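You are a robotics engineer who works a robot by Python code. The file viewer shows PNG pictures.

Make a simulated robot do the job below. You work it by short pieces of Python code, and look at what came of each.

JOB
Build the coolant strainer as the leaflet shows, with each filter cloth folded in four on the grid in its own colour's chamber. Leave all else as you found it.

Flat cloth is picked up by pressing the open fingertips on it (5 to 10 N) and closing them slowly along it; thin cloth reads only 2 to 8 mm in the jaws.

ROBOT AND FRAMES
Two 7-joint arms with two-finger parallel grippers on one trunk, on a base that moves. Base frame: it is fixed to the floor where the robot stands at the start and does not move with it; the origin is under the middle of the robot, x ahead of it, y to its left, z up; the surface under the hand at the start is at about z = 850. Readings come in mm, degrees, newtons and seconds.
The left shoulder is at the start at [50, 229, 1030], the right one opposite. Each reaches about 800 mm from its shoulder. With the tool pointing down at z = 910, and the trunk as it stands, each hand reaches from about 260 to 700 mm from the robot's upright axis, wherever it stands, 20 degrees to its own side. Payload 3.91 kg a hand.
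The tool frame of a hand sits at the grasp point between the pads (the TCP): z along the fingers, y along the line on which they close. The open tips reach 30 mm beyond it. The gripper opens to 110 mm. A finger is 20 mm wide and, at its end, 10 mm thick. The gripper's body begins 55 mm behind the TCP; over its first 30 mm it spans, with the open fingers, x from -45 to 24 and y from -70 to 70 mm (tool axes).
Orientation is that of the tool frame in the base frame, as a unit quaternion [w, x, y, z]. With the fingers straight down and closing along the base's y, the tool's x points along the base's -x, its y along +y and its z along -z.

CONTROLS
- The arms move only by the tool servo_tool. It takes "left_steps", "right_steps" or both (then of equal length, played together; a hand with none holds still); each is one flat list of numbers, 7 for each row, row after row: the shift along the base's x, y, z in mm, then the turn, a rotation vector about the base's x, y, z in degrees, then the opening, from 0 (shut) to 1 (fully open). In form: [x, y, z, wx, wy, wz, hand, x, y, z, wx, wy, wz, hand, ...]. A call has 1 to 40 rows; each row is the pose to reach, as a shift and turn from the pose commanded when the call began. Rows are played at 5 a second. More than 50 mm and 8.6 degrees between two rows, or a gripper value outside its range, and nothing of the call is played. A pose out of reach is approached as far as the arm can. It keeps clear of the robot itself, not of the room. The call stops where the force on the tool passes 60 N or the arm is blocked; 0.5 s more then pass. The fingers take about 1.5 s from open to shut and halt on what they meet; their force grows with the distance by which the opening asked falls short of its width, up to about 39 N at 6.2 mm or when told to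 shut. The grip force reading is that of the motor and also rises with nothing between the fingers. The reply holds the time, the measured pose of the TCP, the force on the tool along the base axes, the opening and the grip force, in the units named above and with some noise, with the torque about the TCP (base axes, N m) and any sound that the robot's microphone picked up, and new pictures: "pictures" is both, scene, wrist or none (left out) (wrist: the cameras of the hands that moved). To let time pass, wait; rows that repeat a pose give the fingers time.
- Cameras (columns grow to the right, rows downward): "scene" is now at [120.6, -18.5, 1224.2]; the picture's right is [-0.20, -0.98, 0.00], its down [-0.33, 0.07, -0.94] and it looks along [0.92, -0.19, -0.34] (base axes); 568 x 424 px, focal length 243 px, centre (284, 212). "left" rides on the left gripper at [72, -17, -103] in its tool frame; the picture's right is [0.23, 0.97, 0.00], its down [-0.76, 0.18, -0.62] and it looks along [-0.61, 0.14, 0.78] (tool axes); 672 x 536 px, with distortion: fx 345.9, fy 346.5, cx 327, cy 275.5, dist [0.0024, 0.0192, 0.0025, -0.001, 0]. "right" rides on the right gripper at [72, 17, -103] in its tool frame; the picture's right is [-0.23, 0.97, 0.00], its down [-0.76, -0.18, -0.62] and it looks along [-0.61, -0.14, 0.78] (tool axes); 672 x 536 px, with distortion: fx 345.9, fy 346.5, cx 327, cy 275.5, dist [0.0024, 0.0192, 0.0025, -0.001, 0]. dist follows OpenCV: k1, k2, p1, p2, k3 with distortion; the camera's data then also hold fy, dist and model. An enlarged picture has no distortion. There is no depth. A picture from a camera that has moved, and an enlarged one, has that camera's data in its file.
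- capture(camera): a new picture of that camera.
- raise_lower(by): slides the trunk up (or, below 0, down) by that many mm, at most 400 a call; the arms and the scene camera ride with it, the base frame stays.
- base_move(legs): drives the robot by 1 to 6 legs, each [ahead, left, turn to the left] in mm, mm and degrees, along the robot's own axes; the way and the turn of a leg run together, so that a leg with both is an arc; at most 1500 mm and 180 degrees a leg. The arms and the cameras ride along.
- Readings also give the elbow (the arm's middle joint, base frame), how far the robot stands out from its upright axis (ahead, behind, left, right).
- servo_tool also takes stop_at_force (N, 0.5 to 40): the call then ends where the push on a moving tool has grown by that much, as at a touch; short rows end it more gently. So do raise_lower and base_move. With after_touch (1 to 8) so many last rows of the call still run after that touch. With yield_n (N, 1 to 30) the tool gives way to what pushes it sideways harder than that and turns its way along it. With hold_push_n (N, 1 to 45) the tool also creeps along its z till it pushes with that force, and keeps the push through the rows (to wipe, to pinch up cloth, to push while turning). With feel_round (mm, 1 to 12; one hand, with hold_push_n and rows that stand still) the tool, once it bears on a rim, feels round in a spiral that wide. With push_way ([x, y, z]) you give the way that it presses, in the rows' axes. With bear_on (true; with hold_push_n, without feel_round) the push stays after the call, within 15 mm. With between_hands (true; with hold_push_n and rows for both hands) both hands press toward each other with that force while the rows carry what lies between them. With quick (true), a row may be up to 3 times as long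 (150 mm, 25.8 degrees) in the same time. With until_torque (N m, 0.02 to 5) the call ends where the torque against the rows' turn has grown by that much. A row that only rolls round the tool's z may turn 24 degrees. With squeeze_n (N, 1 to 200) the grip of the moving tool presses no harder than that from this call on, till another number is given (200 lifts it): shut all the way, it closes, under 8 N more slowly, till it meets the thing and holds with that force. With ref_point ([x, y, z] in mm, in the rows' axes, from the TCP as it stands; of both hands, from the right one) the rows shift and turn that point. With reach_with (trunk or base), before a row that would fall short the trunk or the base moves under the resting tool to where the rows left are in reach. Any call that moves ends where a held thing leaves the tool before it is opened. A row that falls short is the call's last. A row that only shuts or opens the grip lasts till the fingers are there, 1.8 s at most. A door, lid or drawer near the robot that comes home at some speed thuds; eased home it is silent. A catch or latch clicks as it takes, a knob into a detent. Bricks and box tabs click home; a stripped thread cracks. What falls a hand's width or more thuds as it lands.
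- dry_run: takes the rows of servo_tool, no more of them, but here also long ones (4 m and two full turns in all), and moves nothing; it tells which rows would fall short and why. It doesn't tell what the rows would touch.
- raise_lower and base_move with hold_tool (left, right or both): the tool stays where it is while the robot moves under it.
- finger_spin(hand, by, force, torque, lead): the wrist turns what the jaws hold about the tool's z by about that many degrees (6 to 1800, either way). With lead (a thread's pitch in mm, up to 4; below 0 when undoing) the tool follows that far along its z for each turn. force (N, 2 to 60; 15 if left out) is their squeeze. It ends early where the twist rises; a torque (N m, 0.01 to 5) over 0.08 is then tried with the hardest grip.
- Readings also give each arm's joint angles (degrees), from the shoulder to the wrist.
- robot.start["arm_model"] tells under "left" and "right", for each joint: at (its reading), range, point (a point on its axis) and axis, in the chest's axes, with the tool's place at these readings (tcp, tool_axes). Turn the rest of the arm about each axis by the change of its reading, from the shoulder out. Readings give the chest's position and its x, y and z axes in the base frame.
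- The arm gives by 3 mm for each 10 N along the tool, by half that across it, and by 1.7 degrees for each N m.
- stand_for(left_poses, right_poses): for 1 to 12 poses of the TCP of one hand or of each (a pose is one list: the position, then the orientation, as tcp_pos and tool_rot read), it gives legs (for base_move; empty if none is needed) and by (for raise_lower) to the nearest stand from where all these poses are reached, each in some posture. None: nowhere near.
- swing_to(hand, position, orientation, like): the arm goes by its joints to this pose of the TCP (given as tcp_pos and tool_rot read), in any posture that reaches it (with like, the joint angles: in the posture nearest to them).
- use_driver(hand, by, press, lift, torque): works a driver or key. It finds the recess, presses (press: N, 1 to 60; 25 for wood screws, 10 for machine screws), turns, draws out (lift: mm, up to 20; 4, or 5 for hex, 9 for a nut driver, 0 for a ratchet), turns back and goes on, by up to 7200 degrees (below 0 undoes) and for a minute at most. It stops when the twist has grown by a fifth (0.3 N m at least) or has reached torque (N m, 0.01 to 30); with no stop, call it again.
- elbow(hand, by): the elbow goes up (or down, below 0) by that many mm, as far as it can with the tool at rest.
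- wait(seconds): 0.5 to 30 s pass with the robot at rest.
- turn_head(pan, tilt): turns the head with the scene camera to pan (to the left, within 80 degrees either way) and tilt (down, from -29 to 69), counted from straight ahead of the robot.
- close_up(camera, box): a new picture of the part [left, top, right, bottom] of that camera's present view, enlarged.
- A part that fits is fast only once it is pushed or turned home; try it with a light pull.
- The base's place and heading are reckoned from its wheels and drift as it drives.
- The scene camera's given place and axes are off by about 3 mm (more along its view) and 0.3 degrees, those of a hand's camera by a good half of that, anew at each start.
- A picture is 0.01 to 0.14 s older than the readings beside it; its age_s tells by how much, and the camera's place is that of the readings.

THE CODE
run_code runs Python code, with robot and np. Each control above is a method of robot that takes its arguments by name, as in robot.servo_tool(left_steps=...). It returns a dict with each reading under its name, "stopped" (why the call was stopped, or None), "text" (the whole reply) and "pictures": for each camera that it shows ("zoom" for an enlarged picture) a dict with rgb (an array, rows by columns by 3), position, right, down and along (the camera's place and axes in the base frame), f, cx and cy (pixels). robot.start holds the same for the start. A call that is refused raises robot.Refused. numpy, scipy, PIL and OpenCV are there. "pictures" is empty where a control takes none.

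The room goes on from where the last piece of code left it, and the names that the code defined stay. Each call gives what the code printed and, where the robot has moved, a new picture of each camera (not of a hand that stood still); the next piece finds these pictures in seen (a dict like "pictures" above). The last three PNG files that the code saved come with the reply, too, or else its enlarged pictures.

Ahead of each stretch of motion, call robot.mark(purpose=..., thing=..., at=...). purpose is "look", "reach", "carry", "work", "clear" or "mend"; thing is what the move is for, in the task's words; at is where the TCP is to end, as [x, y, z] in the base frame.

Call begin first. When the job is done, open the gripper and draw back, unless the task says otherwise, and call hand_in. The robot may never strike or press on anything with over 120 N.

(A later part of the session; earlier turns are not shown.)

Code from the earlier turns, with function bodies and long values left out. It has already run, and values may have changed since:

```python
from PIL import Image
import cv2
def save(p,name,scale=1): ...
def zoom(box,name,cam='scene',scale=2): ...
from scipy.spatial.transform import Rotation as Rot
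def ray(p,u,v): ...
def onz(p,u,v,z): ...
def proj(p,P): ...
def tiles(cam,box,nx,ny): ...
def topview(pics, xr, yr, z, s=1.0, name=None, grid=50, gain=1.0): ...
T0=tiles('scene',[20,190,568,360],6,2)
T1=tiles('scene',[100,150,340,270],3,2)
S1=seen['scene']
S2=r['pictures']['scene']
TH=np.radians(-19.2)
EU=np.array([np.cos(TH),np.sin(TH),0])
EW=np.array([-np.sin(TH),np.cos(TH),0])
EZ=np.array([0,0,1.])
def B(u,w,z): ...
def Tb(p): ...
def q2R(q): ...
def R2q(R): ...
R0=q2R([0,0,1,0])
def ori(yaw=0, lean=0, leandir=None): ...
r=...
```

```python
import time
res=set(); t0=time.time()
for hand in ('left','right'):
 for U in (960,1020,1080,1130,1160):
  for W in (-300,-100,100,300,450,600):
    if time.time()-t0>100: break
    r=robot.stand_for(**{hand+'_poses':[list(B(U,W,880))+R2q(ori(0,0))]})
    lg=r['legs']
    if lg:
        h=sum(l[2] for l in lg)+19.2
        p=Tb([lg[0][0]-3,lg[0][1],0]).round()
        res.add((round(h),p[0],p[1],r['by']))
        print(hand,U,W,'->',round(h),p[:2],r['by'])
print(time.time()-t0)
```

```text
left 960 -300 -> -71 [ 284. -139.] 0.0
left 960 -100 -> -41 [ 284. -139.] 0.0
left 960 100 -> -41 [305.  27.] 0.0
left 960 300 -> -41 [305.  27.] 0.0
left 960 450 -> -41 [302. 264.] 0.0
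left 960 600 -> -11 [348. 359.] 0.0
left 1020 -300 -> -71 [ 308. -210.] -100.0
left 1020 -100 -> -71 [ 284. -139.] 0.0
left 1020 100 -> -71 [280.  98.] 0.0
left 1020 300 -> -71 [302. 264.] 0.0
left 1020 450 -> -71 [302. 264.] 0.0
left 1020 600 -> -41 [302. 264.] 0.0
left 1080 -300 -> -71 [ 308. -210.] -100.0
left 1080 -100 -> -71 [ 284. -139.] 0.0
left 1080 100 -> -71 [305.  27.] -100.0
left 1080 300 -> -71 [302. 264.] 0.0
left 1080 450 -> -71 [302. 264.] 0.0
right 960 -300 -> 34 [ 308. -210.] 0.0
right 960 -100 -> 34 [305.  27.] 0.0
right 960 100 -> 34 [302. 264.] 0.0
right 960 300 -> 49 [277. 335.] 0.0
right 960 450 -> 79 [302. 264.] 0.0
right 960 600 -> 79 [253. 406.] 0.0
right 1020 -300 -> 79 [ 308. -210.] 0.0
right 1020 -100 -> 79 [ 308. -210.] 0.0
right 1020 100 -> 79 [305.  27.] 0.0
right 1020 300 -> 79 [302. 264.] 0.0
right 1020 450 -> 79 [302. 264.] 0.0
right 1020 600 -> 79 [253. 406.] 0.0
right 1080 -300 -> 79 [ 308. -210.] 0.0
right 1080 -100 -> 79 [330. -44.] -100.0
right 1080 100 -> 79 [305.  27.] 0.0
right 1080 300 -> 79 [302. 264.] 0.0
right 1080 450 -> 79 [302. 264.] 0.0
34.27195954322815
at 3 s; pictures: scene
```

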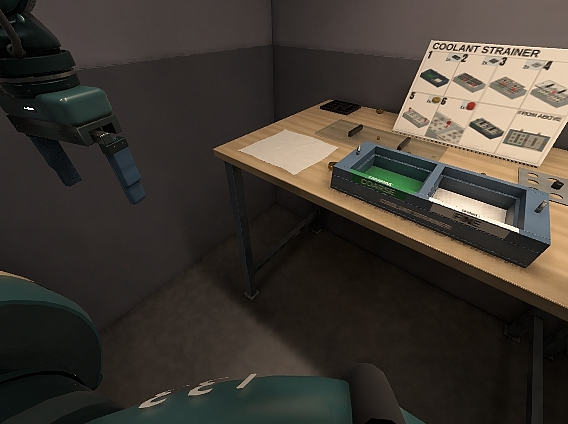

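```python
def tv(pics,ur,wr,z,s=1.0,name=None,grid=50,gain=1.0,alpha=.25):
    H=int((ur[1]-ur[0])*s); W=int((wr[1]-wr[0])*s)
    X=ur[1]-(np.arange(H)+.5)/s; Y=wr[1]-(np.arange(W)+.5)/s
    P=X[:,None,None]*EU+Y[None,:,None]*EW+z*EZ
    out=np.zeros((H,W,3),np.uint8); best=np.zeros((H,W))
    for p in pics:
        uv=proj(p,P).astype(np.float32); h,w=p['rgb'].shape[:2]
        m=np.minimum(np.minimum(uv[...,0],w-1-uv[...,0]),np.minimum(uv[...,1],h-1-uv[...,1]))
        im=cv2.remap(np.ascontiguousarray(p['rgb']).astype(np.uint8),uv[...,0],uv[...,1],cv2.INTER_CUBIC)
        k=m>best; out[k]=im[k]; best[k]=m[k]
    out=np.clip(255*(out.astype(float)/255)**(1/gain),0,255).astype(np.uint8)
    raw=out.copy()
    if grid:
        ov=out.copy()
        xs=range(int(np.ceil(ur[0]/grid))*grid,int(ur[1])+1,grid); ys=range(int(np.ceil(wr[0]/grid))*grid,int(wr[1])+1,grid)
        for x in xs: v=int((ur[1]-x)*s); cv2.line(ov,(0,v),(W,v),(0,255,255),1)
        for y in ys: u=int((wr[1]-y)*s); cv2.line(ov,(u,0),(u,H),(0,255,255),1)
        out=cv2.addWeighted(ov,alpha,out,1-alpha,0)
        for x in xs: v=int((ur[1]-x)*s); cv2.putText(out,str(x),(2,v-2),0,.4,(255,255,0),1)
        for y in ys: u=int((wr[1]-y)*s); cv2.putText(out,str(y),(u+2,12),0,.38,(255,255,0),1)
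    if name: Image.fromarray(out).save(name)
    return raw
tv(T0,(530,810),(-120,320),912.5,2.5,'h.png',grid=20,gain=1.3);
zg=zoom([312,90,392,130],'g.png')
zn=zoom([310,140,370,185],'n.png')
```

```text
at 3 s; pictures: h.png, g.png, n.png
```

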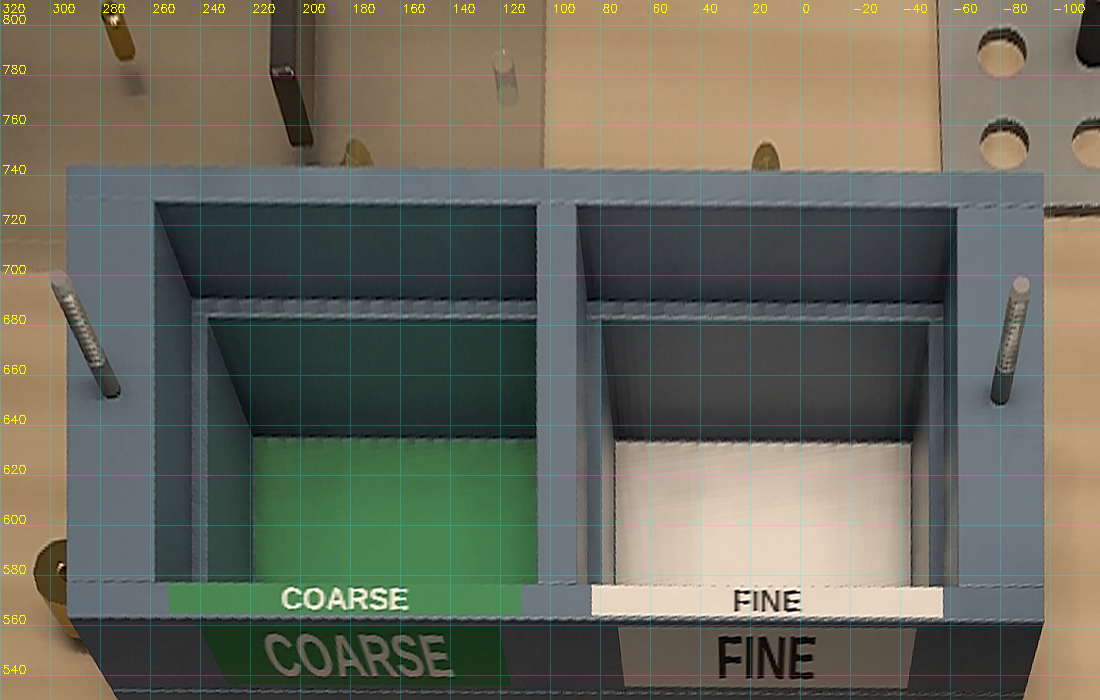

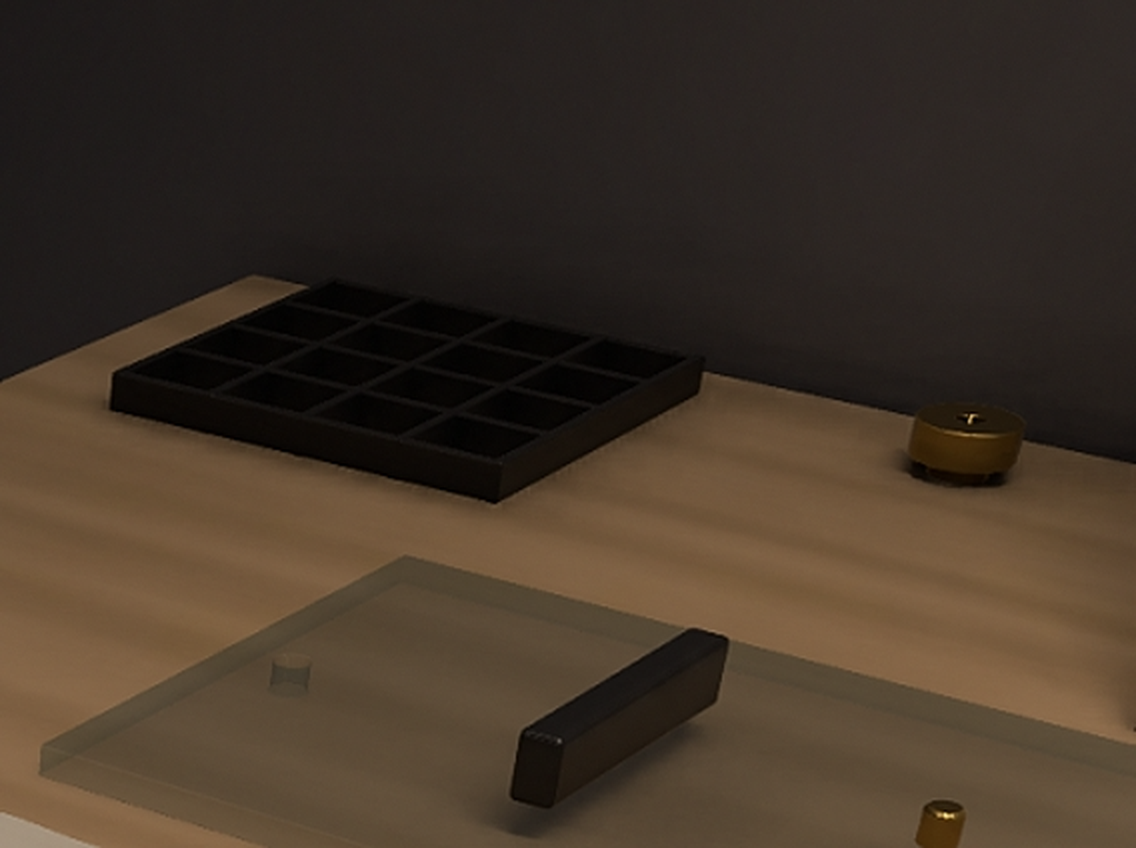

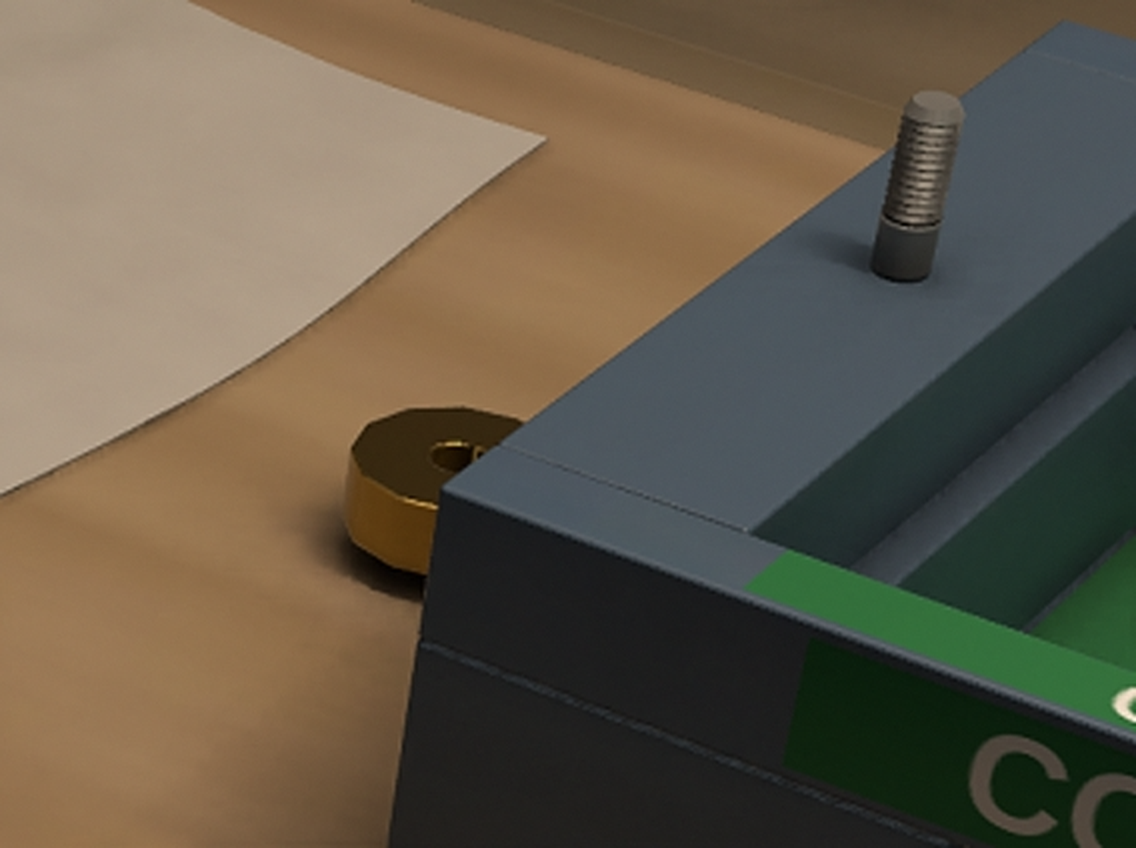

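```python
LAST={}
def upd(r):
    for k,v in r.items():
        if k!='pictures': LAST[k]=v
    return r
def pose(h): return np.array(LAST[h+'_tcp_pos'],float), q2R(LAST[h+'_tool_rot'])
def st(h=None):
    for hh in ([h] if h else ['left','right']):
        p,R=pose(hh); M=R.as_matrix()
        print(hh,'T',Tb(p).round(1),'z',Tb(M[:,2]).round(3),'y',Tb(M[:,1]).round(3),'F',Tb(LAST[hh+'_force']).round(1),'M',Tb(LAST[hh+'_moment']).round(2),'gap',LAST[hh+'_finger_gap'],'gf',LAST[hh+'_grip_force'])
        print('   q',LAST[hh+'_joint angles'],'elbow',Tb(LAST[hh+'_elbow']).round())
    x,y,hd=LAST['robot x, y, heading']
    print('t',LAST['time'],'base',Tb([x,y,0]).round(1)[:2],round(hd-np.degrees(TH),2),'chest z',LAST['chest position'][2],'stopped',LAST['stopped'])
    for l in LAST['text'].split('\n'):
        if not l.startswith(('time','left_','right_','trunk t','robot x','stands','chest','head p')): print('  >',l)
def leg_to(u,w,hd,frm=None):
    x,y,h=LAST['robot x, y, heading'] if frm is None else frm
    d=B(u,w,0)[:2]-[x,y]; a=np.radians(h)
    d=np.array([np.cos(a)*d[0]+np.sin(a)*d[1],-np.sin(a)*d[0]+np.cos(a)*d[1]])
    dt=hd+np.degrees(TH)-h; t=np.radians(dt)
    if abs(t)>1e-4:
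        V=np.array([[np.sin(t),-(1-np.cos(t))],[1-np.cos(t),np.sin(t)]])/t
        d=np.linalg.solve(V,d)
    return [float(d[0]),float(d[1]),float(dt)]
upd(robot.start)
lg=leg_to(190,290,-71); print(lg)
robot.mark(purpose='reach',thing='far grid',at=list(B(1131,571,960)))
upd(robot.base_move(legs=[lg])); st()
```

```text
[51.28183317228649, 385.1876018861101, -90.2]
left T [ 611.6  107.3 1026.2] z [ 0.001  0.002 -1.   ] y [0.966 0.26  0.001] F [-0.7  0.1  1.1] M [-0.01 -0.01  0.02] gap 110.0 gf 0.0
   q [11.4, 108.4, 18.9, 123.6, -57.1, 103.7, -141.1] elbow [ 713.  380. 1136.]
right T [ -46.8 -243.9  968.3] z [ 0.  0. -1.] y [0.966 0.26  0.   ] F [-0.1 -0.8 -0.1] M [-0.    0.03  0.  ] gap 110.1 gf 0.1
   q [87.3, 63.0, -62.5, 94.0, 90.6, -115.2, 30.9] elbow [-228.  -45. 1030.]
t 7.8 base [196.8 285.1] -74.8 chest z 1030.2 stopped None
  > cut short: leg 1
at 8 s; pictures: scene, right, left
```

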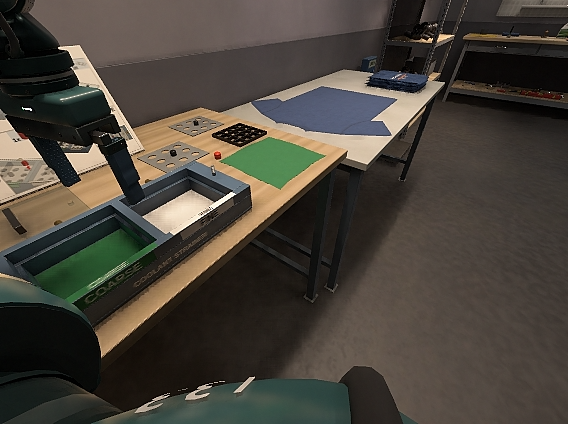

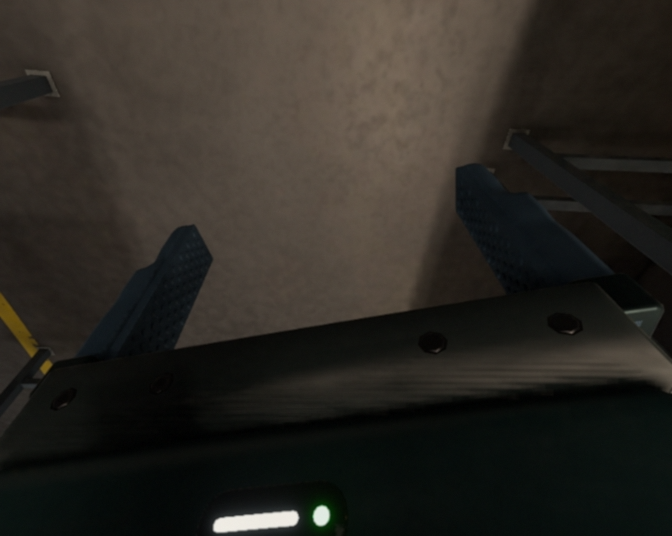

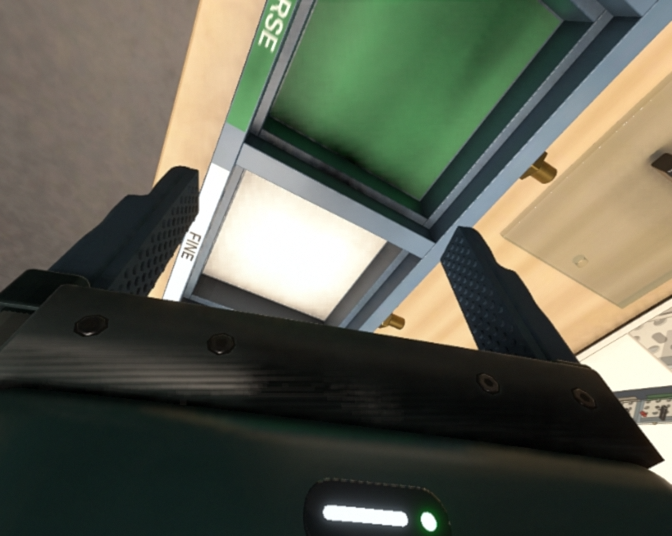

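```python
print(LAST['text'])
PL0=seen['left']
print({k:v for k,v in PL0.items() if k!='rgb'})
T3=tiles('scene',[0,100,350,340],4,3)
tv(T3,(500,1250),(-560,320),850,1.2,'t.png',gain=1.3);
tv(T3,(530,810),(-120,320),912.5,2.5,'h.png',grid=20,gain=1.3);
tv([PL0],(530,810),(-120,320),912.5,2.5,'h2.png',grid=20,gain=1.0);
```

```text
time: 7.8
left_tcp_pos: [612.9, -99.8, 1026.2]
left_tool_rot: [0.0, 0.732, 0.681, 0.001]
left_force: [-0.6, 0.3, 1.1]
left_moment: [-0.01, -0.01, 0.02]
left_finger_gap: 110.0
left_grip_force: 0.0
left_joint angles: [11.4, 108.4, 18.9, 123.6, -57.1, 103.7, -141.1]
left_elbow: [798.3, 124.1, 1135.6]
right_tcp_pos: [-124.4, -214.9, 968.3]
right_tool_rot: [0.0, 0.732, 0.681, 0.0]
right_force: [-0.3, -0.7, -0.1]
right_moment: [0.01, 0.03, 0.0]
right_finger_gap: 110.1
right_grip_force: 0.1
right_joint angles: [87.3, 63.0, -62.5, 94.0, 90.6, -115.2, 30.9]
right_elbow: [-230.2, 32.8, 1029.8]
trunk travel left (down, up): [-250.0, 253.0]
robot x, y, heading: [279.6, 204.5, -94.0]
stands out: [497.0, 295.0, 593.0, 564.0]
chest position: [281.5, 206.4, 1030.2]
chest axes: [[-0.0707, -0.9975, 0.0001], [0.9975, -0.0707, 0.0002], [-0.0002, 0.0002, 1.0]]
head pan, tilt: [19.9, 40.0]
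cut short: leg 1
{'position': array([ 601.8,  -27.3, 1129.5]), 'right': array([9.874e-01, 1.583e-01, 2.000e-04]), 'down': array([ 0.1238, -0.7727,  0.6226]), 'along': array([ 0.0987, -0.6147, -0.7826]), 'f': 345.9, 'cx': 327.0, 'cy': 275.5, 'fy': 346.5, 'dist': array([ 0.0024,  0.0192,  0.0025, -0.001 ,  0.    ]), 'model': 'radial', 'age_s': 0.034}
at 8 s; pictures: t.png, h.png, h2.png
```

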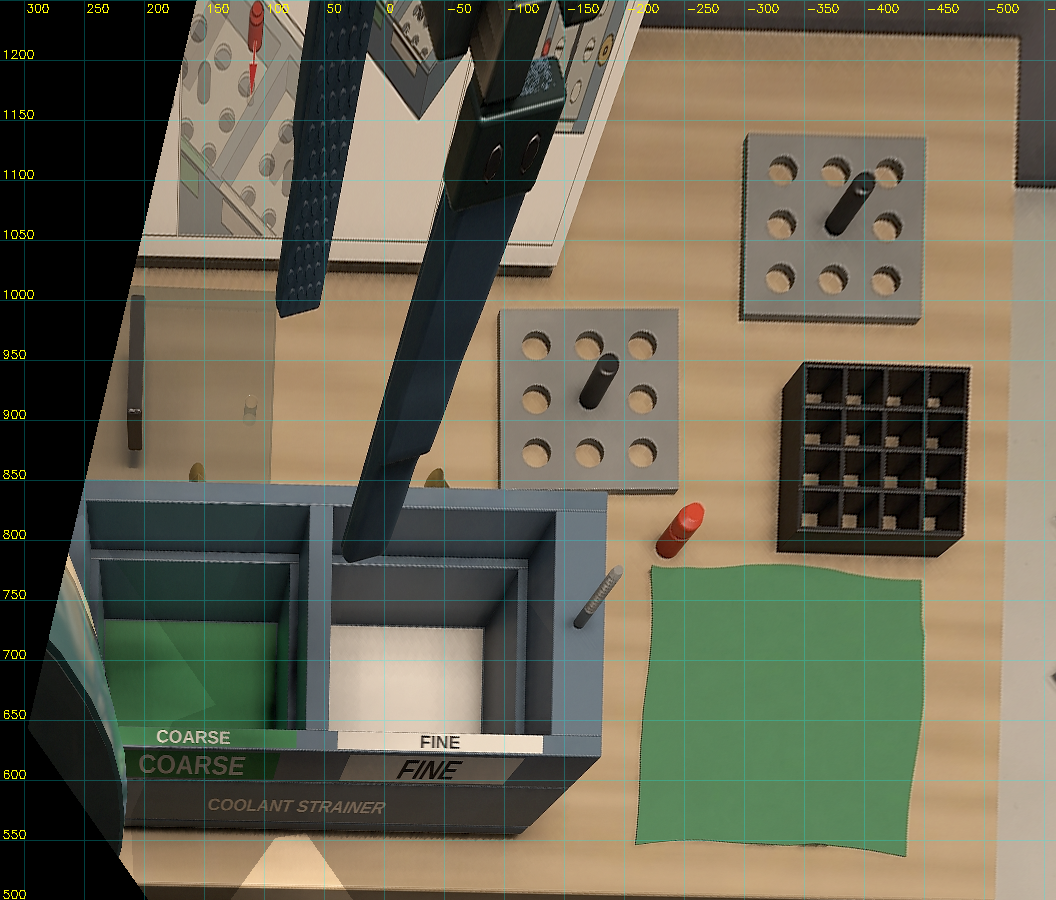

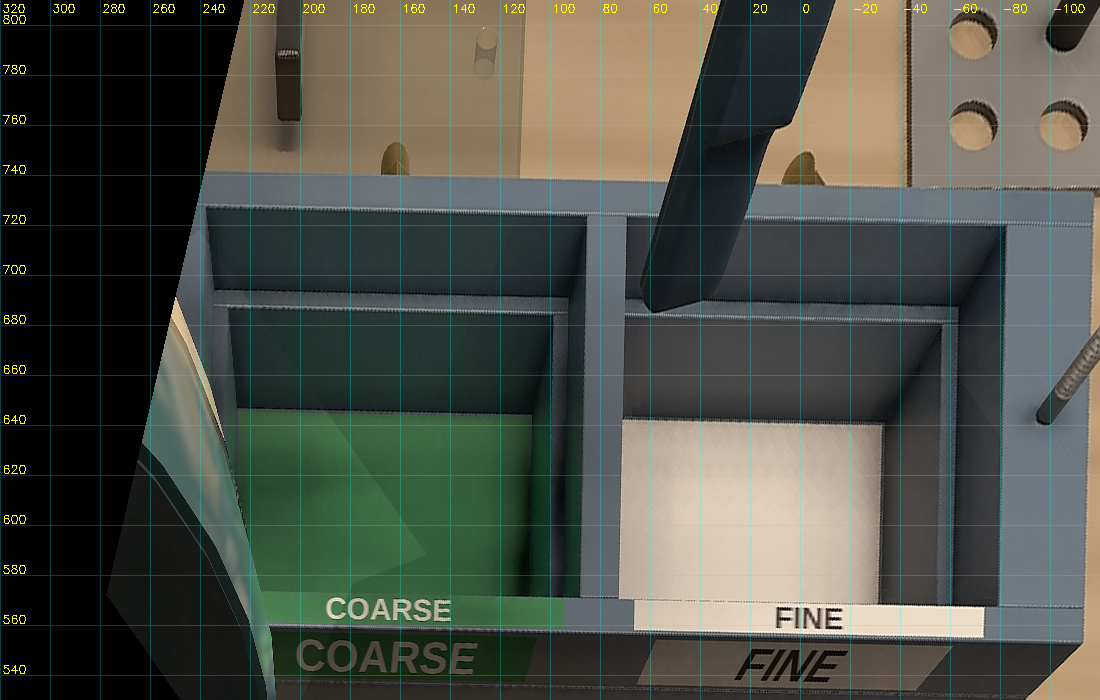

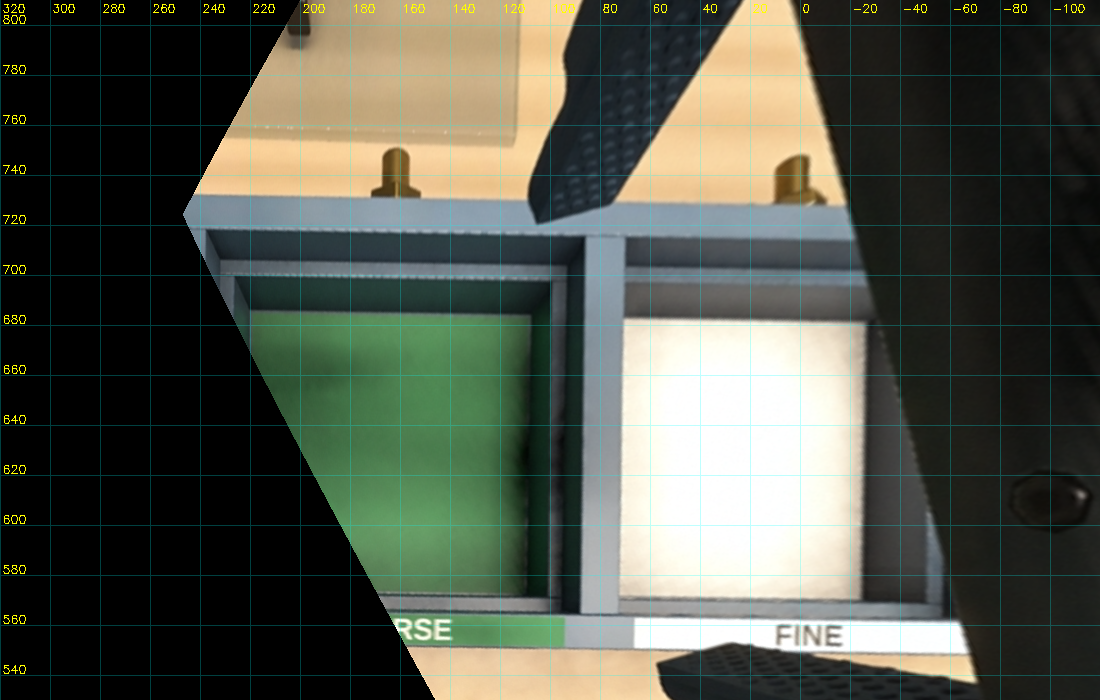

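```python
r=robot.capture(camera='left'); print(r['text']); PL0=r['pictures']['left']; print({k:v for k,v in PL0.items() if k!='rgb'})
TL=tiles('left',[140,0,672,340],3,2)
print({k:v for k,v in T3[0].items() if k!='rgb'})
tv(TL,(530,810),(-120,320),912.5,2.5,'h2.png',grid=20,gain=1.0);
tv(TL,(480,1080),(-120,400),850,1.5,'h3.png',grid=50,gain=1.0);
```

```text
taken
{'position': array([ 601.8,  -27.3, 1129.5]), 'right': array([9.874e-01, 1.583e-01, 2.000e-04]), 'down': array([ 0.1238, -0.7727,  0.6226]), 'along': array([ 0.0987, -0.6147, -0.7826]), 'f': 345.9, 'cx': 327.0, 'cy': 275.5, 'fy': 346.5, 'dist': array([ 0.0024,  0.0192,  0.0025, -0.001 ,  0.    ]), 'model': 'radial', 'age_s': 0.034}
{'position': array([ 302.5,   96. , 1192.6]), 'right': array([-9.619e-01, -2.735e-01, -1.000e-04]), 'down': array([-0.1758,  0.6184, -0.7659]), 'along': array([ 0.2096, -0.7367, -0.6429]), 'f': 1196.9, 'cx': 1400.2, 'cy': 567.0, 'age_s': 0.049}
at 8 s; pictures: h2.png, h3.png
```

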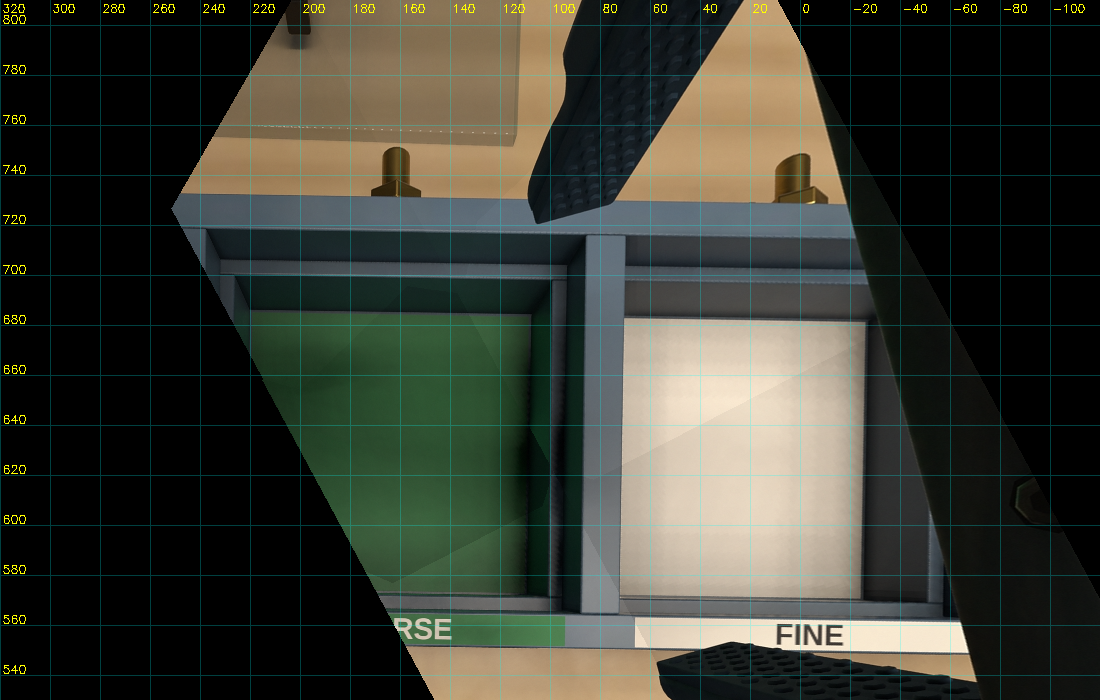

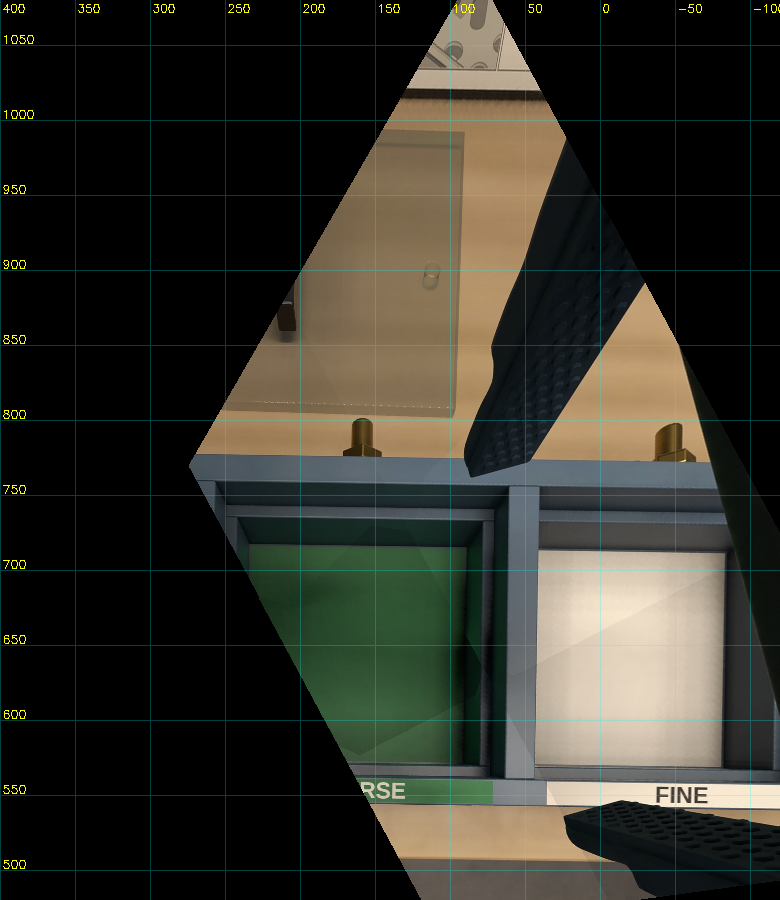

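```python
O=np.zeros(3)
def B(u,w,z): return O+u*EU+w*EW+z*EZ
def Tb(p): p=np.asarray(p,float)-O; return np.array([p@EU,p@EW,p[2]])
def Tv(p): p=np.asarray(p,float); return np.array([p@EU,p@EW,p[2]])
def Bv(v): return v[0]*EU+v[1]*EW+v[2]*EZ
def reframe(seen_uw,true_uw,dang):
    """feature seen at seen_uw is to be true_uw; things appear turned by dang (ccw +)"""
    global O,TH,EU,EW
    P=B(seen_uw[0],seen_uw[1],0); TH=TH+np.radians(dang)
    EU=np.array([np.cos(TH),np.sin(TH),0]); EW=np.array([-np.sin(TH),np.cos(TH),0])
    O=P-true_uw[0]*EU-true_uw[1]*EW
def st(h=None):
    for hh in ([h] if h else ['left','right']):
        p,R=pose(hh); M=R.as_matrix()
        print(hh,'T',Tb(p).round(1),'z',Tv(M[:,2]).round(3),'y',Tv(M[:,1]).round(3),'F',Tv(LAST[hh+'_force']).round(1),'M',Tv(LAST[hh+'_moment']).round(2),'gap',LAST[hh+'_finger_gap'],'gf',LAST[hh+'_grip_force'])
        print('   q',LAST[hh+'_joint angles'],'elbow',Tb(LAST[hh+'_elbow']).round())
    x,y,hd=LAST['robot x, y, heading']
    print('t',LAST['time'],'base',Tb([x,y,0]).round(1)[:2],round(hd-np.degrees(TH),2),'chest z',LAST['chest position'][2],'stopped',LAST['stopped'])
    for l in LAST['text'].split('\n'):
        if not l.startswith(('time','left_tcp','left_tool','left_force:','left_moment','left_fing','left_grip','left_joint','left_elbow','right_tcp','right_tool','right_force:','right_moment','right_fing','right_grip','right_joint','right_elbow','trunk t','robot x','stands','chest','head p')): print('  >',l)
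def tv(pics,ur,wr,z,s=1.0,name=None,grid=50,gain=1.0,alpha=.25,lines=None):
    H=int((ur[1]-ur[0])*s); W=int((wr[1]-wr[0])*s)
    X=ur[1]-(np.arange(H)+.5)/s; Y=wr[1]-(np.arange(W)+.5)/s
    P=O+X[:,None,None]*EU+Y[None,:,None]*EW+z*EZ
    out=np.zeros((H,W,3),np.uint8); best=np.zeros((H,W))
    for p in pics:
        uv=proj(p,P).astype(np.float32); h,w=p['rgb'].shape[:2]
        m=np.minimum(np.minimum(uv[...,0],w-1-uv[...,0]),np.minimum(uv[...,1],h-1-uv[...,1]))
        im=cv2.remap(np.ascontiguousarray(p['rgb']).astype(np.uint8),uv[...,0],uv[...,1],cv2.INTER_CUBIC)
        k=m>best; out[k]=im[k]; best[k]=m[k]
    out=np.clip(255*(out.astype(float)/255)**(1/gain),0,255).astype(np.uint8)
    raw=out.copy()
    if grid:
        ov=out.copy()
        xs=range(int(np.ceil(ur[0]/grid))*grid,int(ur[1])+1,grid); ys=range(int(np.ceil(wr[0]/grid))*grid,int(wr[1])+1,grid)
        for x in xs: v=int((ur[1]-x)*s); cv2.line(ov,(0,v),(W,v),(0,255,255),1)
        for y in ys: u=int((wr[1]-y)*s); cv2.line(ov,(u,0),(u,H),(0,255,255),1)
        out=cv2.addWeighted(ov,alpha,out,1-alpha,0)
        for x in xs: v=int((ur[1]-x)*s); cv2.putText(out,str(x),(2,v-2),0,.4,(255,255,0),1)
        for y in ys: u=int((wr[1]-y)*s); cv2.putText(out,str(y),(u+2,12),0,.38,(255,255,0),1)
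    for ln in (lines or []):
        pts=np.array([[(wr[1]-w)*s-.5,(ur[1]-u)*s-.5] for u,w in ln]); cv2.polylines(out,[(pts*16).astype(np.int32)],True,(255,0,0),1,cv2.LINE_AA,4)
    if name: Image.fromarray(out).save(name)
    return raw
reframe((640.3,78.5),(650,98),-1.0)
st()
x,y,h=LAST['robot x, y, heading']
lg=leg_to(305,290,h-np.degrees(TH)); print(lg)
upd(robot.base_move(legs=[lg])); st()
```

```text
left T [ 620.8  126.3 1026.2] z [ 0.001  0.002 -1.   ] y [0.961 0.277 0.001] F [-0.7  0.1  1.1] M [-0.01 -0.01  0.02] gap 110.0 gf 0.0
   q [11.4, 108.4, 18.9, 123.6, -57.1, 103.7, -141.1] elbow [ 718.  400. 1136.]
right T [ -31.4 -236.3  968.3] z [ 0.  0. -1.] y [0.961 0.277 0.   ] F [-0.  -0.8 -0.1] M [-0.    0.03  0.  ] gap 110.1 gf 0.1
   q [87.3, 63.0, -62.5, 94.0, 90.6, -115.2, 30.9] elbow [-216.  -40. 1030.]
t 7.8 base [203.  296.8] -73.8 chest z 1030.2 stopped None
  > cut short: leg 1
[35.00337537115352, 96.0931731629423, 0.0]
left T [ 723.7  121.2 1027. ] z [ 0.001  0.002 -1.   ] y [0.961 0.278 0.001] F [ 0.2  0.5 -0.3] M [-0.01 -0.03 -0.02] gap 110.0 gf 0.1
   q [11.4, 108.3, 18.9, 123.6, -57.1, 103.7, -141.1] elbow [ 820.  392. 1136.]
right T [  72.7 -243.1  969.6] z [ 0.  0. -1.] y [0.96  0.279 0.   ] F [-0.3  0.3  1.1] M [-0.    0.04 -0.03] gap 110.1 gf 0.1
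   q [87.3, 63.0, -62.5, 94.0, 90.6, -115.2, 30.9] elbow [-112.  -44. 1032.]
t 9.6 base [303.7 294.6] -73.8 chest z 1030.0 stopped None
at 10 s; pictures: scene, right, left
```

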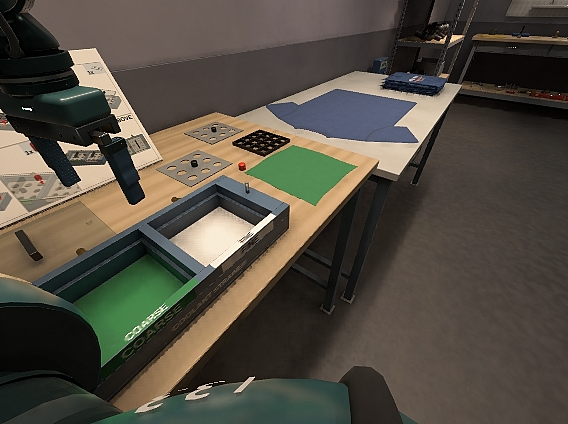

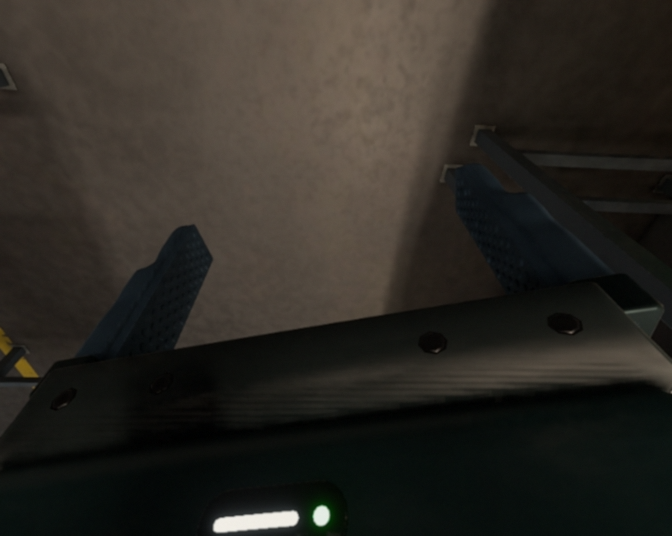

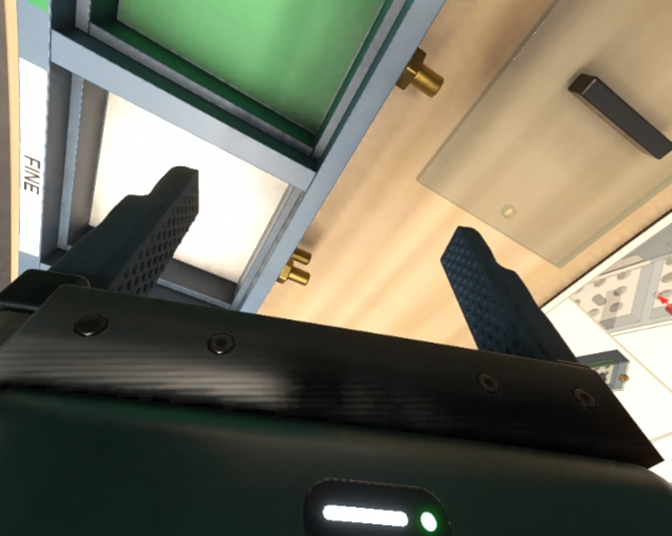

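```python
from scipy.spatial.transform import Slerp
from scipy.interpolate import PchipInterpolator, CubicSpline
GR={'left':1.0,'right':1.0}
def plan(h,wps,step=42,astep=7.5,n=None,ease=True):
    """wps: list of (pos table frame or None, Rot or None, grip or None). smooth path; returns abs rows"""
    p0,Ra=pose(h); P=[Tb(p0)]; Rs=[Ra]; G=[GR[h]]
    for w in wps:
        P.append(P[-1] if w[0] is None else np.array(w[0],float)); Rs.append(Rs[-1] if w[1] is None else w[1]); G.append(G[-1] if (len(w)<3 or w[2] is None) else w[2])
    P=np.array(P)
    d=[max(np.linalg.norm(P[i+1]-P[i])/step,np.degrees((Rs[i+1]*Rs[i].inv()).magnitude())/astep,abs(G[i+1]-G[i])/0.16,0.3) for i in range(len(P)-1)]
    s=np.concatenate([[0],np.cumsum(d)])
    fp=PchipInterpolator(s,P,axis=0) if len(P)>2 else (lambda t: P[0]+np.outer(t/s[-1],P[1]-P[0]))
    sl=Slerp(s,Rot.concatenate(Rs))
    N=n or max(1,int(np.ceil(s[-1]+(1.5 if ease and s[-1]>2 else 0))))
    while True:
        k=np.arange(1,N+1)
        if ease and N>=4:
            v=np.ones(N); v[0]=.5; v[-1]=.35; v[-2]=.75
            t=np.cumsum(v)/v.sum()*s[-1]
        else: t=k/N*s[-1]
        t=np.clip(t,0,s[-1])
        pp=fp(t); rr=sl(t); gg=np.interp(t,s,G)
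        allp=np.vstack([P[:1],pp]); allr=Rot.concatenate([Ra,rr])
        ok=np.linalg.norm(np.diff(allp,axis=0),axis=1).max()<48.5 and np.degrees((allr[1:]*allr[:-1].inv()).magnitude()).max()<8.3
        if ok or n: break
        N+=1
    return [(pp[i],rr[i],float(gg[i])) for i in range(N)]
def flat(h,rows):
    p0,Ra=pose(h); out=[]
    for p,R,g in rows:
        out+=list(B(*p)-p0)+list((R*Ra.inv()).as_rotvec(degrees=True))+[float(np.clip(g,0,1))]
    return [float(x) for x in out]
def play(rowsd,dry=False,show=True,**kw):
    a={h+'_steps':flat(h,r) for h,r in rowsd.items()}
    if dry:
        r=robot.dry_run(**a); print('DRY',r['text']); return r
    r=upd(robot.servo_tool(**a,**kw))
    for h,rw in rowsd.items(): GR[h]=rw[-1][2]
    if show: st(list(rowsd)[0] if len(rowsd)==1 else None)
    return r
def go(h,wps,dry=False,step=42,astep=7.5,n=None,hold=0,ease=True,**kw):
    rows=plan(h,wps,step,astep,n,ease); rows+= [rows[-1]]*hold
    return play({h:rows},dry=dry,**kw)
def go2(wl,wr,dry=False,step=42,astep=7.5,hold=0,ease=True,n=None,**kw):
    N=n or max(len(plan('left',wl,step,astep,None,ease)),len(plan('right',wr,step,astep,None,ease)))
    a=plan('left',wl,step,astep,N,ease); b=plan('right',wr,step,astep,N,ease)
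    return play({'left':a+[a[-1]]*hold,'right':b+[b[-1]]*hold},dry=dry,**kw)
def tcp_for(pt,R,beyond):
    """TCP (table frame) so that the point `beyond` mm past the TCP is at pt"""
    return np.array(pt,float)-beyond*Tv(R.as_matrix()[:,2])
def mark(purpose,thing,at): robot.mark(purpose=purpose,thing=thing,at=[float(x) for x in B(*at)])
T4=tiles('scene',[40,110,360,380],3,3)
TL4=tiles('left',[0,0,672,340],4,2)
Rg=ori(0,15)
w=[((860,420,1020),ori(-30,5),.7),(tcp_for((1110,571,935),Rg,30),Rg,.45)]
go('left',w+[(tcp_for((1131,588,855),Rg,30),Rg,.2)],dry=True)
go('left',w+[(tcp_for((1197,427,855),ori(0,20),30),ori(0,20),.2)],dry=True);
```

```text
DRY left hand would fall short: row 11, 12, 13, 14, 15, 16, 17, 18, 19 (row 11: joint 6, 7 at its end (1 is at the shoulder); short by 5.0 mm and 0.0 degrees; another posture of the arm reaches the last pose; with reach_with the robot looks for a place from which the rows are in reach)
DRY left hand would fall short: row 12, 13, 14, 15, 16, 17, 18, 19, 20, 21 (row 12: joint 6, 7 at its end (1 is at the shoulder); short by 44.0 mm and 4.0 degrees; another posture of the arm reaches the last pose; with reach_with the robot looks for a place from which the rows are in reach)
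at 10 s; pictures: scene, 165_zoom.png, 166_zoom.png, 167_zoom.png
```

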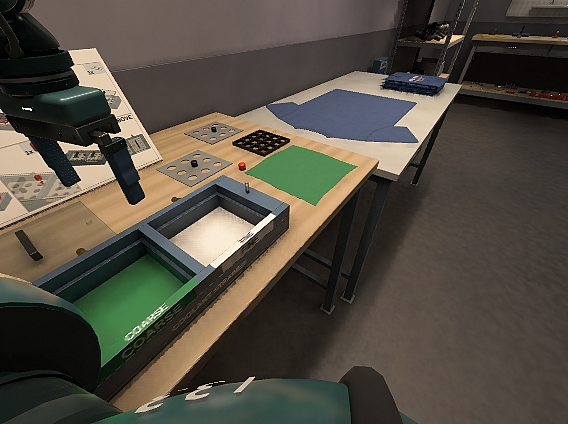

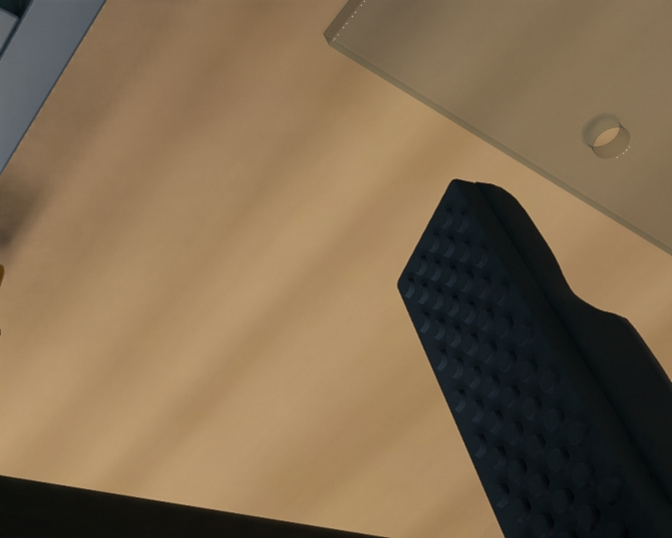

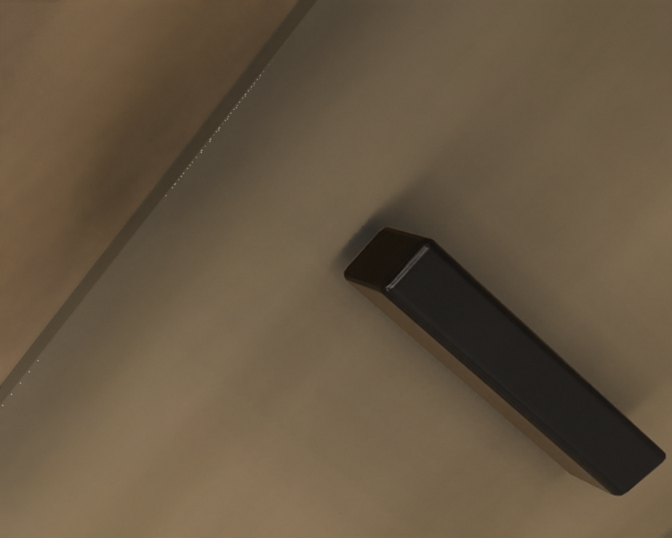

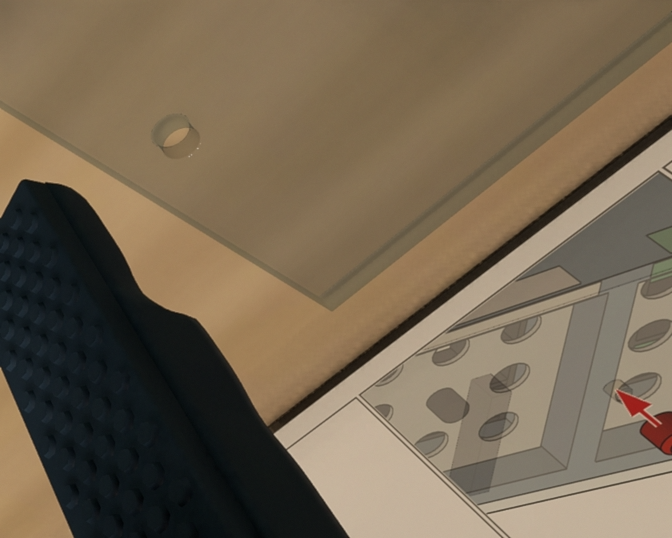

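```python
from scipy.optimize import least_squares
AM=robot.start['arm_model']
def fk(h,q):
    m=AM[h]; R=np.eye(3); t=np.zeros(3); pts=[]
    for i in range(7):
        a=np.array(m['axis'][i]); a=a/np.linalg.norm(a); p=np.array(m['point'][i])
        pts.append(R@p+t)
        Ri=Rot.from_rotvec(a*np.radians(q[i]-m['at'][i])).as_matrix()
        t=R@(p-Ri@p)+t; R=R@Ri
    return R@np.array(m['tcp'])+t, R@np.array(m['tool_axes']).T, pts
def chest(stand=None):
    if stand is None:
        return np.array(LAST['chest position']), np.array(LAST['chest axes']).T
    u,w,hd,z=stand
    return B(u,w,z), Rot.from_euler('z',hd+np.degrees(TH),degrees=True).as_matrix()
def ik(h,pT,R,q0,stand=None,wreg=.02):
    c,Rc=chest(stand); p=Rc.T@(B(*pT)-c); Rt=Rc.T@R.as_matrix()
    lo,hi=np.array(AM[h]['range']).T; q0=np.clip(np.array(q0,float),lo+.1,hi-.1)
    def f(q):
        a,b,_=fk(h,q)
        return np.concatenate([a-p,200*Rot.from_matrix(b@Rt.T).as_rotvec(),wreg*(q-q0)])
    s=least_squares(f,q0,bounds=(lo,hi),max_nfev=60)
    e=np.linalg.norm(f(s.x)[:6]); el=Tb(c+Rc@fk(h,s.x)[2][3])
    return s.x,e,el
def iks(h,pT,R,stand=None,n=14):
    lo,hi=np.array(AM[h]['range']).T; rng=np.random.default_rng(0); out=[]
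    for i in range(n):
        q,e,el=ik(h,pT,R,rng.uniform(lo,hi)*.8,stand,wreg=.005)
        if e<2: out.append((q,el))
    for q,el in sorted(out,key=lambda a:a[0][5]): print('   ',q.round(),el.round())
    return out
q=LAST['left_joint angles']
c,Rc=chest(); print(Tb(c+Rc@fk('left',q)[0]))
for yaw in (0,-90,180,90):
    print('grid yaw',yaw); iks('left',tcp_for((1131,588,855),ori(yaw,15,0),30),ori(yaw,15,0),n=8)
```

```text
[ 724.54148846  120.3030939  1026.67476709]
grid yaw 0
    [ 34.  89. 125.  26. -60. -87. -40.] [ 834.  410. 1031.]
    [ 78.  89.  85.  26. -65. -86. -40.] [ 835.  409. 1035.]
    [ 82.  89.  81.  26. -65. -86. -40.] [ 835.  409. 1035.]
    [154.  86.  25.  26. -81. -82. -41.] [ 835.  407. 1049.]
    [  29.  109. -129.   26. -164.  -67.  -32.] [ 812.  444. 1099.]
    [ -41.   92. -147.   26.  106.   84.  139.] [ 835.  407. 1043.]
    [ -66.   71.  127.   26. -144.   91.  160.] [ 803.  474. 1005.]
grid yaw -90
    [ -41.   78.  147.   26.   -8.  -94. -120.] [ 820.  441. 1001.]
    [  82.   89.   81.   26.  -65.  -86. -130.] [ 835.  409. 1035.]
    [ 170.   83.   25.   26.  -97.  -78. -131.] [ 833.  408. 1063.]
    [  18.  106. -138.   26. -143.  -69. -126.] [ 820.  429. 1093.]
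    [  29.  109. -129.   26. -164.  -67. -122.] [ 812.  444. 1099.]
    [   9.  103. -145.   26.   53.   72.   51.] [ 826.  419. 1085.]
    [ -66.   71.  127.   26. -144.   91.   70.] [ 803.  474. 1005.]
    [ -66.   71.  127.   26. -144.   91.   70.] [ 803.  474. 1005.]
grid yaw 180
    [  24.  108. -133.   26.   26.   68.  -34.] [ 816.  437. 1097.]
    [161.  85.  24.  26.  93.  81. -42.] [ 835.  407. 1054.]
    [ 104.  112.  -61.   26. -126.   88.  -17.] [ 796.  485. 1016.]
    [ -66.   71.  127.   26. -144.   91.  -20.] [ 803.  474. 1005.]
    [ -66.   71.  127.   26. -144.   91.  -20.] [ 803.  474. 1005.]
grid yaw 90
    [150.  87.  27.  26. -79. -83.  49.] [ 835.  407. 1047.]
    [  77.  115.  -85.   26.  -78.   77. -105.] [ 788.  495. 1056.]
    [ -66.   71.  127.   26. -144.   91. -110.] [ 803.  474. 1005.]
    [ -66.   71.  127.   26. -144.   91. -110.] [ 803.  474. 1005.]
    [ -55.   74.  137.   26. -164.   93. -114.] [ 811.  460. 1000.]
at 10 s; pictures: none, as the robot has not moved
```

```python
Rg=ori(0,15)
qg,e,el=ik('left',tcp_for((1131,588,855),Rg,30),Rg,[10,100,10,30,110,-80,-25]); print(qg.round(),e,el.round())
Ps=np.array([900,520,1000.]); 
q1,e,el=ik('left',Ps,Rg,[10,115,10,90,125,-90,0]); print(q1.round(),e,el.round())
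q0=np.array(LAST['left_joint angles']); c,Rc=chest()
for t in np.linspace(0,1,11):
    p,R,pts=fk('left',q0+(q1-q0)*t)
    print(round(t,1),'tip',Tb(c+Rc@(p+30*R[:,2])).round(),'wrist',Tb(c+Rc@pts[5]).round(),'elbow',Tb(c+Rc@pts[3]).round())
for nm,P,R in [('chamber',(652-17,14,865),Rg),('nut',(1197,427,856),ori(0,20))]:
    q,e,el=ik('left',tcp_for(P,R,30),R,q1); print(nm,q.round(),e,el.round())
```

```text
[ 79. 115. -84.  26. 100. -78. -15.] 0.02481232547675539 [ 788.  495. 1054.]
[  99.  147.  -57.  102.   82. -115.   22.] 15.739098765669537 [ 646.  600. 1000.]
0.0 tip [725. 120. 997.] wrist [ 725.  120. 1217.] elbow [ 821.  393. 1135.]
0.1 tip [ 669.   67. 1037.] wrist [ 735.  133. 1236.] elbow [ 808.  412. 1150.]
0.2 tip [ 642.   18. 1117.] wrist [ 747.  153. 1255.] elbow [ 794.  434. 1160.]
0.3 tip [ 663.  -10. 1223.] wrist [ 762.  180. 1272.] elbow [ 777.  460. 1163.]
0.4 tip [ 735.    3. 1329.] wrist [ 778.  215. 1286.] elbow [ 759.  487. 1160.]
0.5 tip [ 844.   70. 1401.] wrist [ 796.  257. 1295.] elbow [ 741.  514. 1150.]
0.6 tip [ 957.  183. 1410.] wrist [ 813.  305. 1296.] elbow [ 721.  540. 1133.]
0.7 tip [1037.  315. 1344.] wrist [ 829.  358. 1288.] elbow [ 702.  563. 1108.]
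0.8 tip [1059.  427. 1221.] wrist [ 844.  413. 1267.] elbow [ 683.  582. 1077.]
0.9 tip [1014.  493. 1082.] wrist [ 857.  467. 1233.] elbow [ 664.  594. 1041.]
1.0 tip [922. 515. 973.] wrist [ 867.  515. 1186.] elbow [ 646.  600. 1000.]
chamber [  86.   53.  -76.  128.   87. -113.  147.] 0.02669428866932308 [ 823.  180. 1022.]
nut [ 94. 102. -80.  35.  76. -77.   6.] 0.03701827418034334 [ 823.  439. 1030.]
at 10 s; pictures: none, as the robot has not moved
```

```python
x,y,hd=LAST['robot x, y, heading']; b=Tb([x,y,0]); stand=(b[0],b[1],hd-np.degrees(TH),1110)
Ph=tcp_for((1085,580,945),Rg,30)
q1,e,el=ik('left',Ph,Rg,[70,115,-65,60,100,-90,-10],stand); print(q1.round(),e,el.round())
c,Rc=chest(stand)
for t in np.linspace(0,1,11):
    p,R,pts=fk('left',q0+(q1-q0)*t)
    print(round(t,1),'tip',Tb(c+Rc@(p+30*R[:,2])).round(),'wrist',Tb(c+Rc@pts[5]).round(),'elbow',Tb(c+Rc@pts[3]).round())
# leaflet top
P0=robot.start['pictures']['scene']; print(P0['position'])
for uv in [(251.5,151.5),(350.5,153.5)]:
    o,d=ray(P0,*uv); 
    for z in (1100,1130,1160): p=o+d*(z-o[2])/d[2]; print(uv,z,round(p[0]*.9444-p[1]*.3289),round(p[0]*.3289+p[1]*.9444))
```

```text
[ 81. 130. -83.  54.  95. -78.  -1.] 0.004605435574223964 [ 729.  553. 1140.]
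0.0 tip [ 721.  121. 1077.] wrist [ 722.  121. 1297.] elbow [ 818.  394. 1215.]
0.1 tip [ 686.   69. 1108.] wrist [ 765.  122. 1307.] elbow [ 811.  407. 1222.]
0.2 tip [ 691.   13. 1176.] wrist [ 811.  135. 1314.] elbow [ 804.  422. 1226.]
0.3 tip [ 756.  -26. 1262.] wrist [ 859.  159. 1319.] elbow [ 796.  438. 1227.]
0.4 tip [ 875.  -20. 1339.] wrist [ 906.  197. 1320.] elbow [ 787.  456. 1225.]
0.5 tip [1020.   47. 1377.] wrist [ 949.  246. 1315.] elbow [ 778.  474. 1219.]
0.6 tip [1150.  171. 1359.] wrist [ 985.  305. 1302.] elbow [ 769.  492. 1210.]
0.7 tip [1227.  320. 1282.] wrist [1013.  372. 1280.] elbow [ 759.  510. 1198.]
0.8 tip [1233.  456. 1166.] wrist [1030.  443. 1249.] elbow [ 749.  526. 1182.]
0.9 tip [1177.  545. 1043.] wrist [1035.  513. 1207.] elbow [ 739.  541. 1162.]
1.0 tip [1085.  580.  945.] wrist [1028.  580. 1158.] elbow [ 729.  553. 1140.]
[ 120.6  -18.5 1224.2]
(251.5, 151.5) 1100 1294 340
(251.5, 151.5) 1130 1010 263
(251.5, 151.5) 1160 727 186
(350.5, 153.5) 1100 1271 -125
(350.5, 153.5) 1130 993 -89
(350.5, 153.5) 1160 715 -54
at 10 s; pictures: none, as the robot has not moved
```

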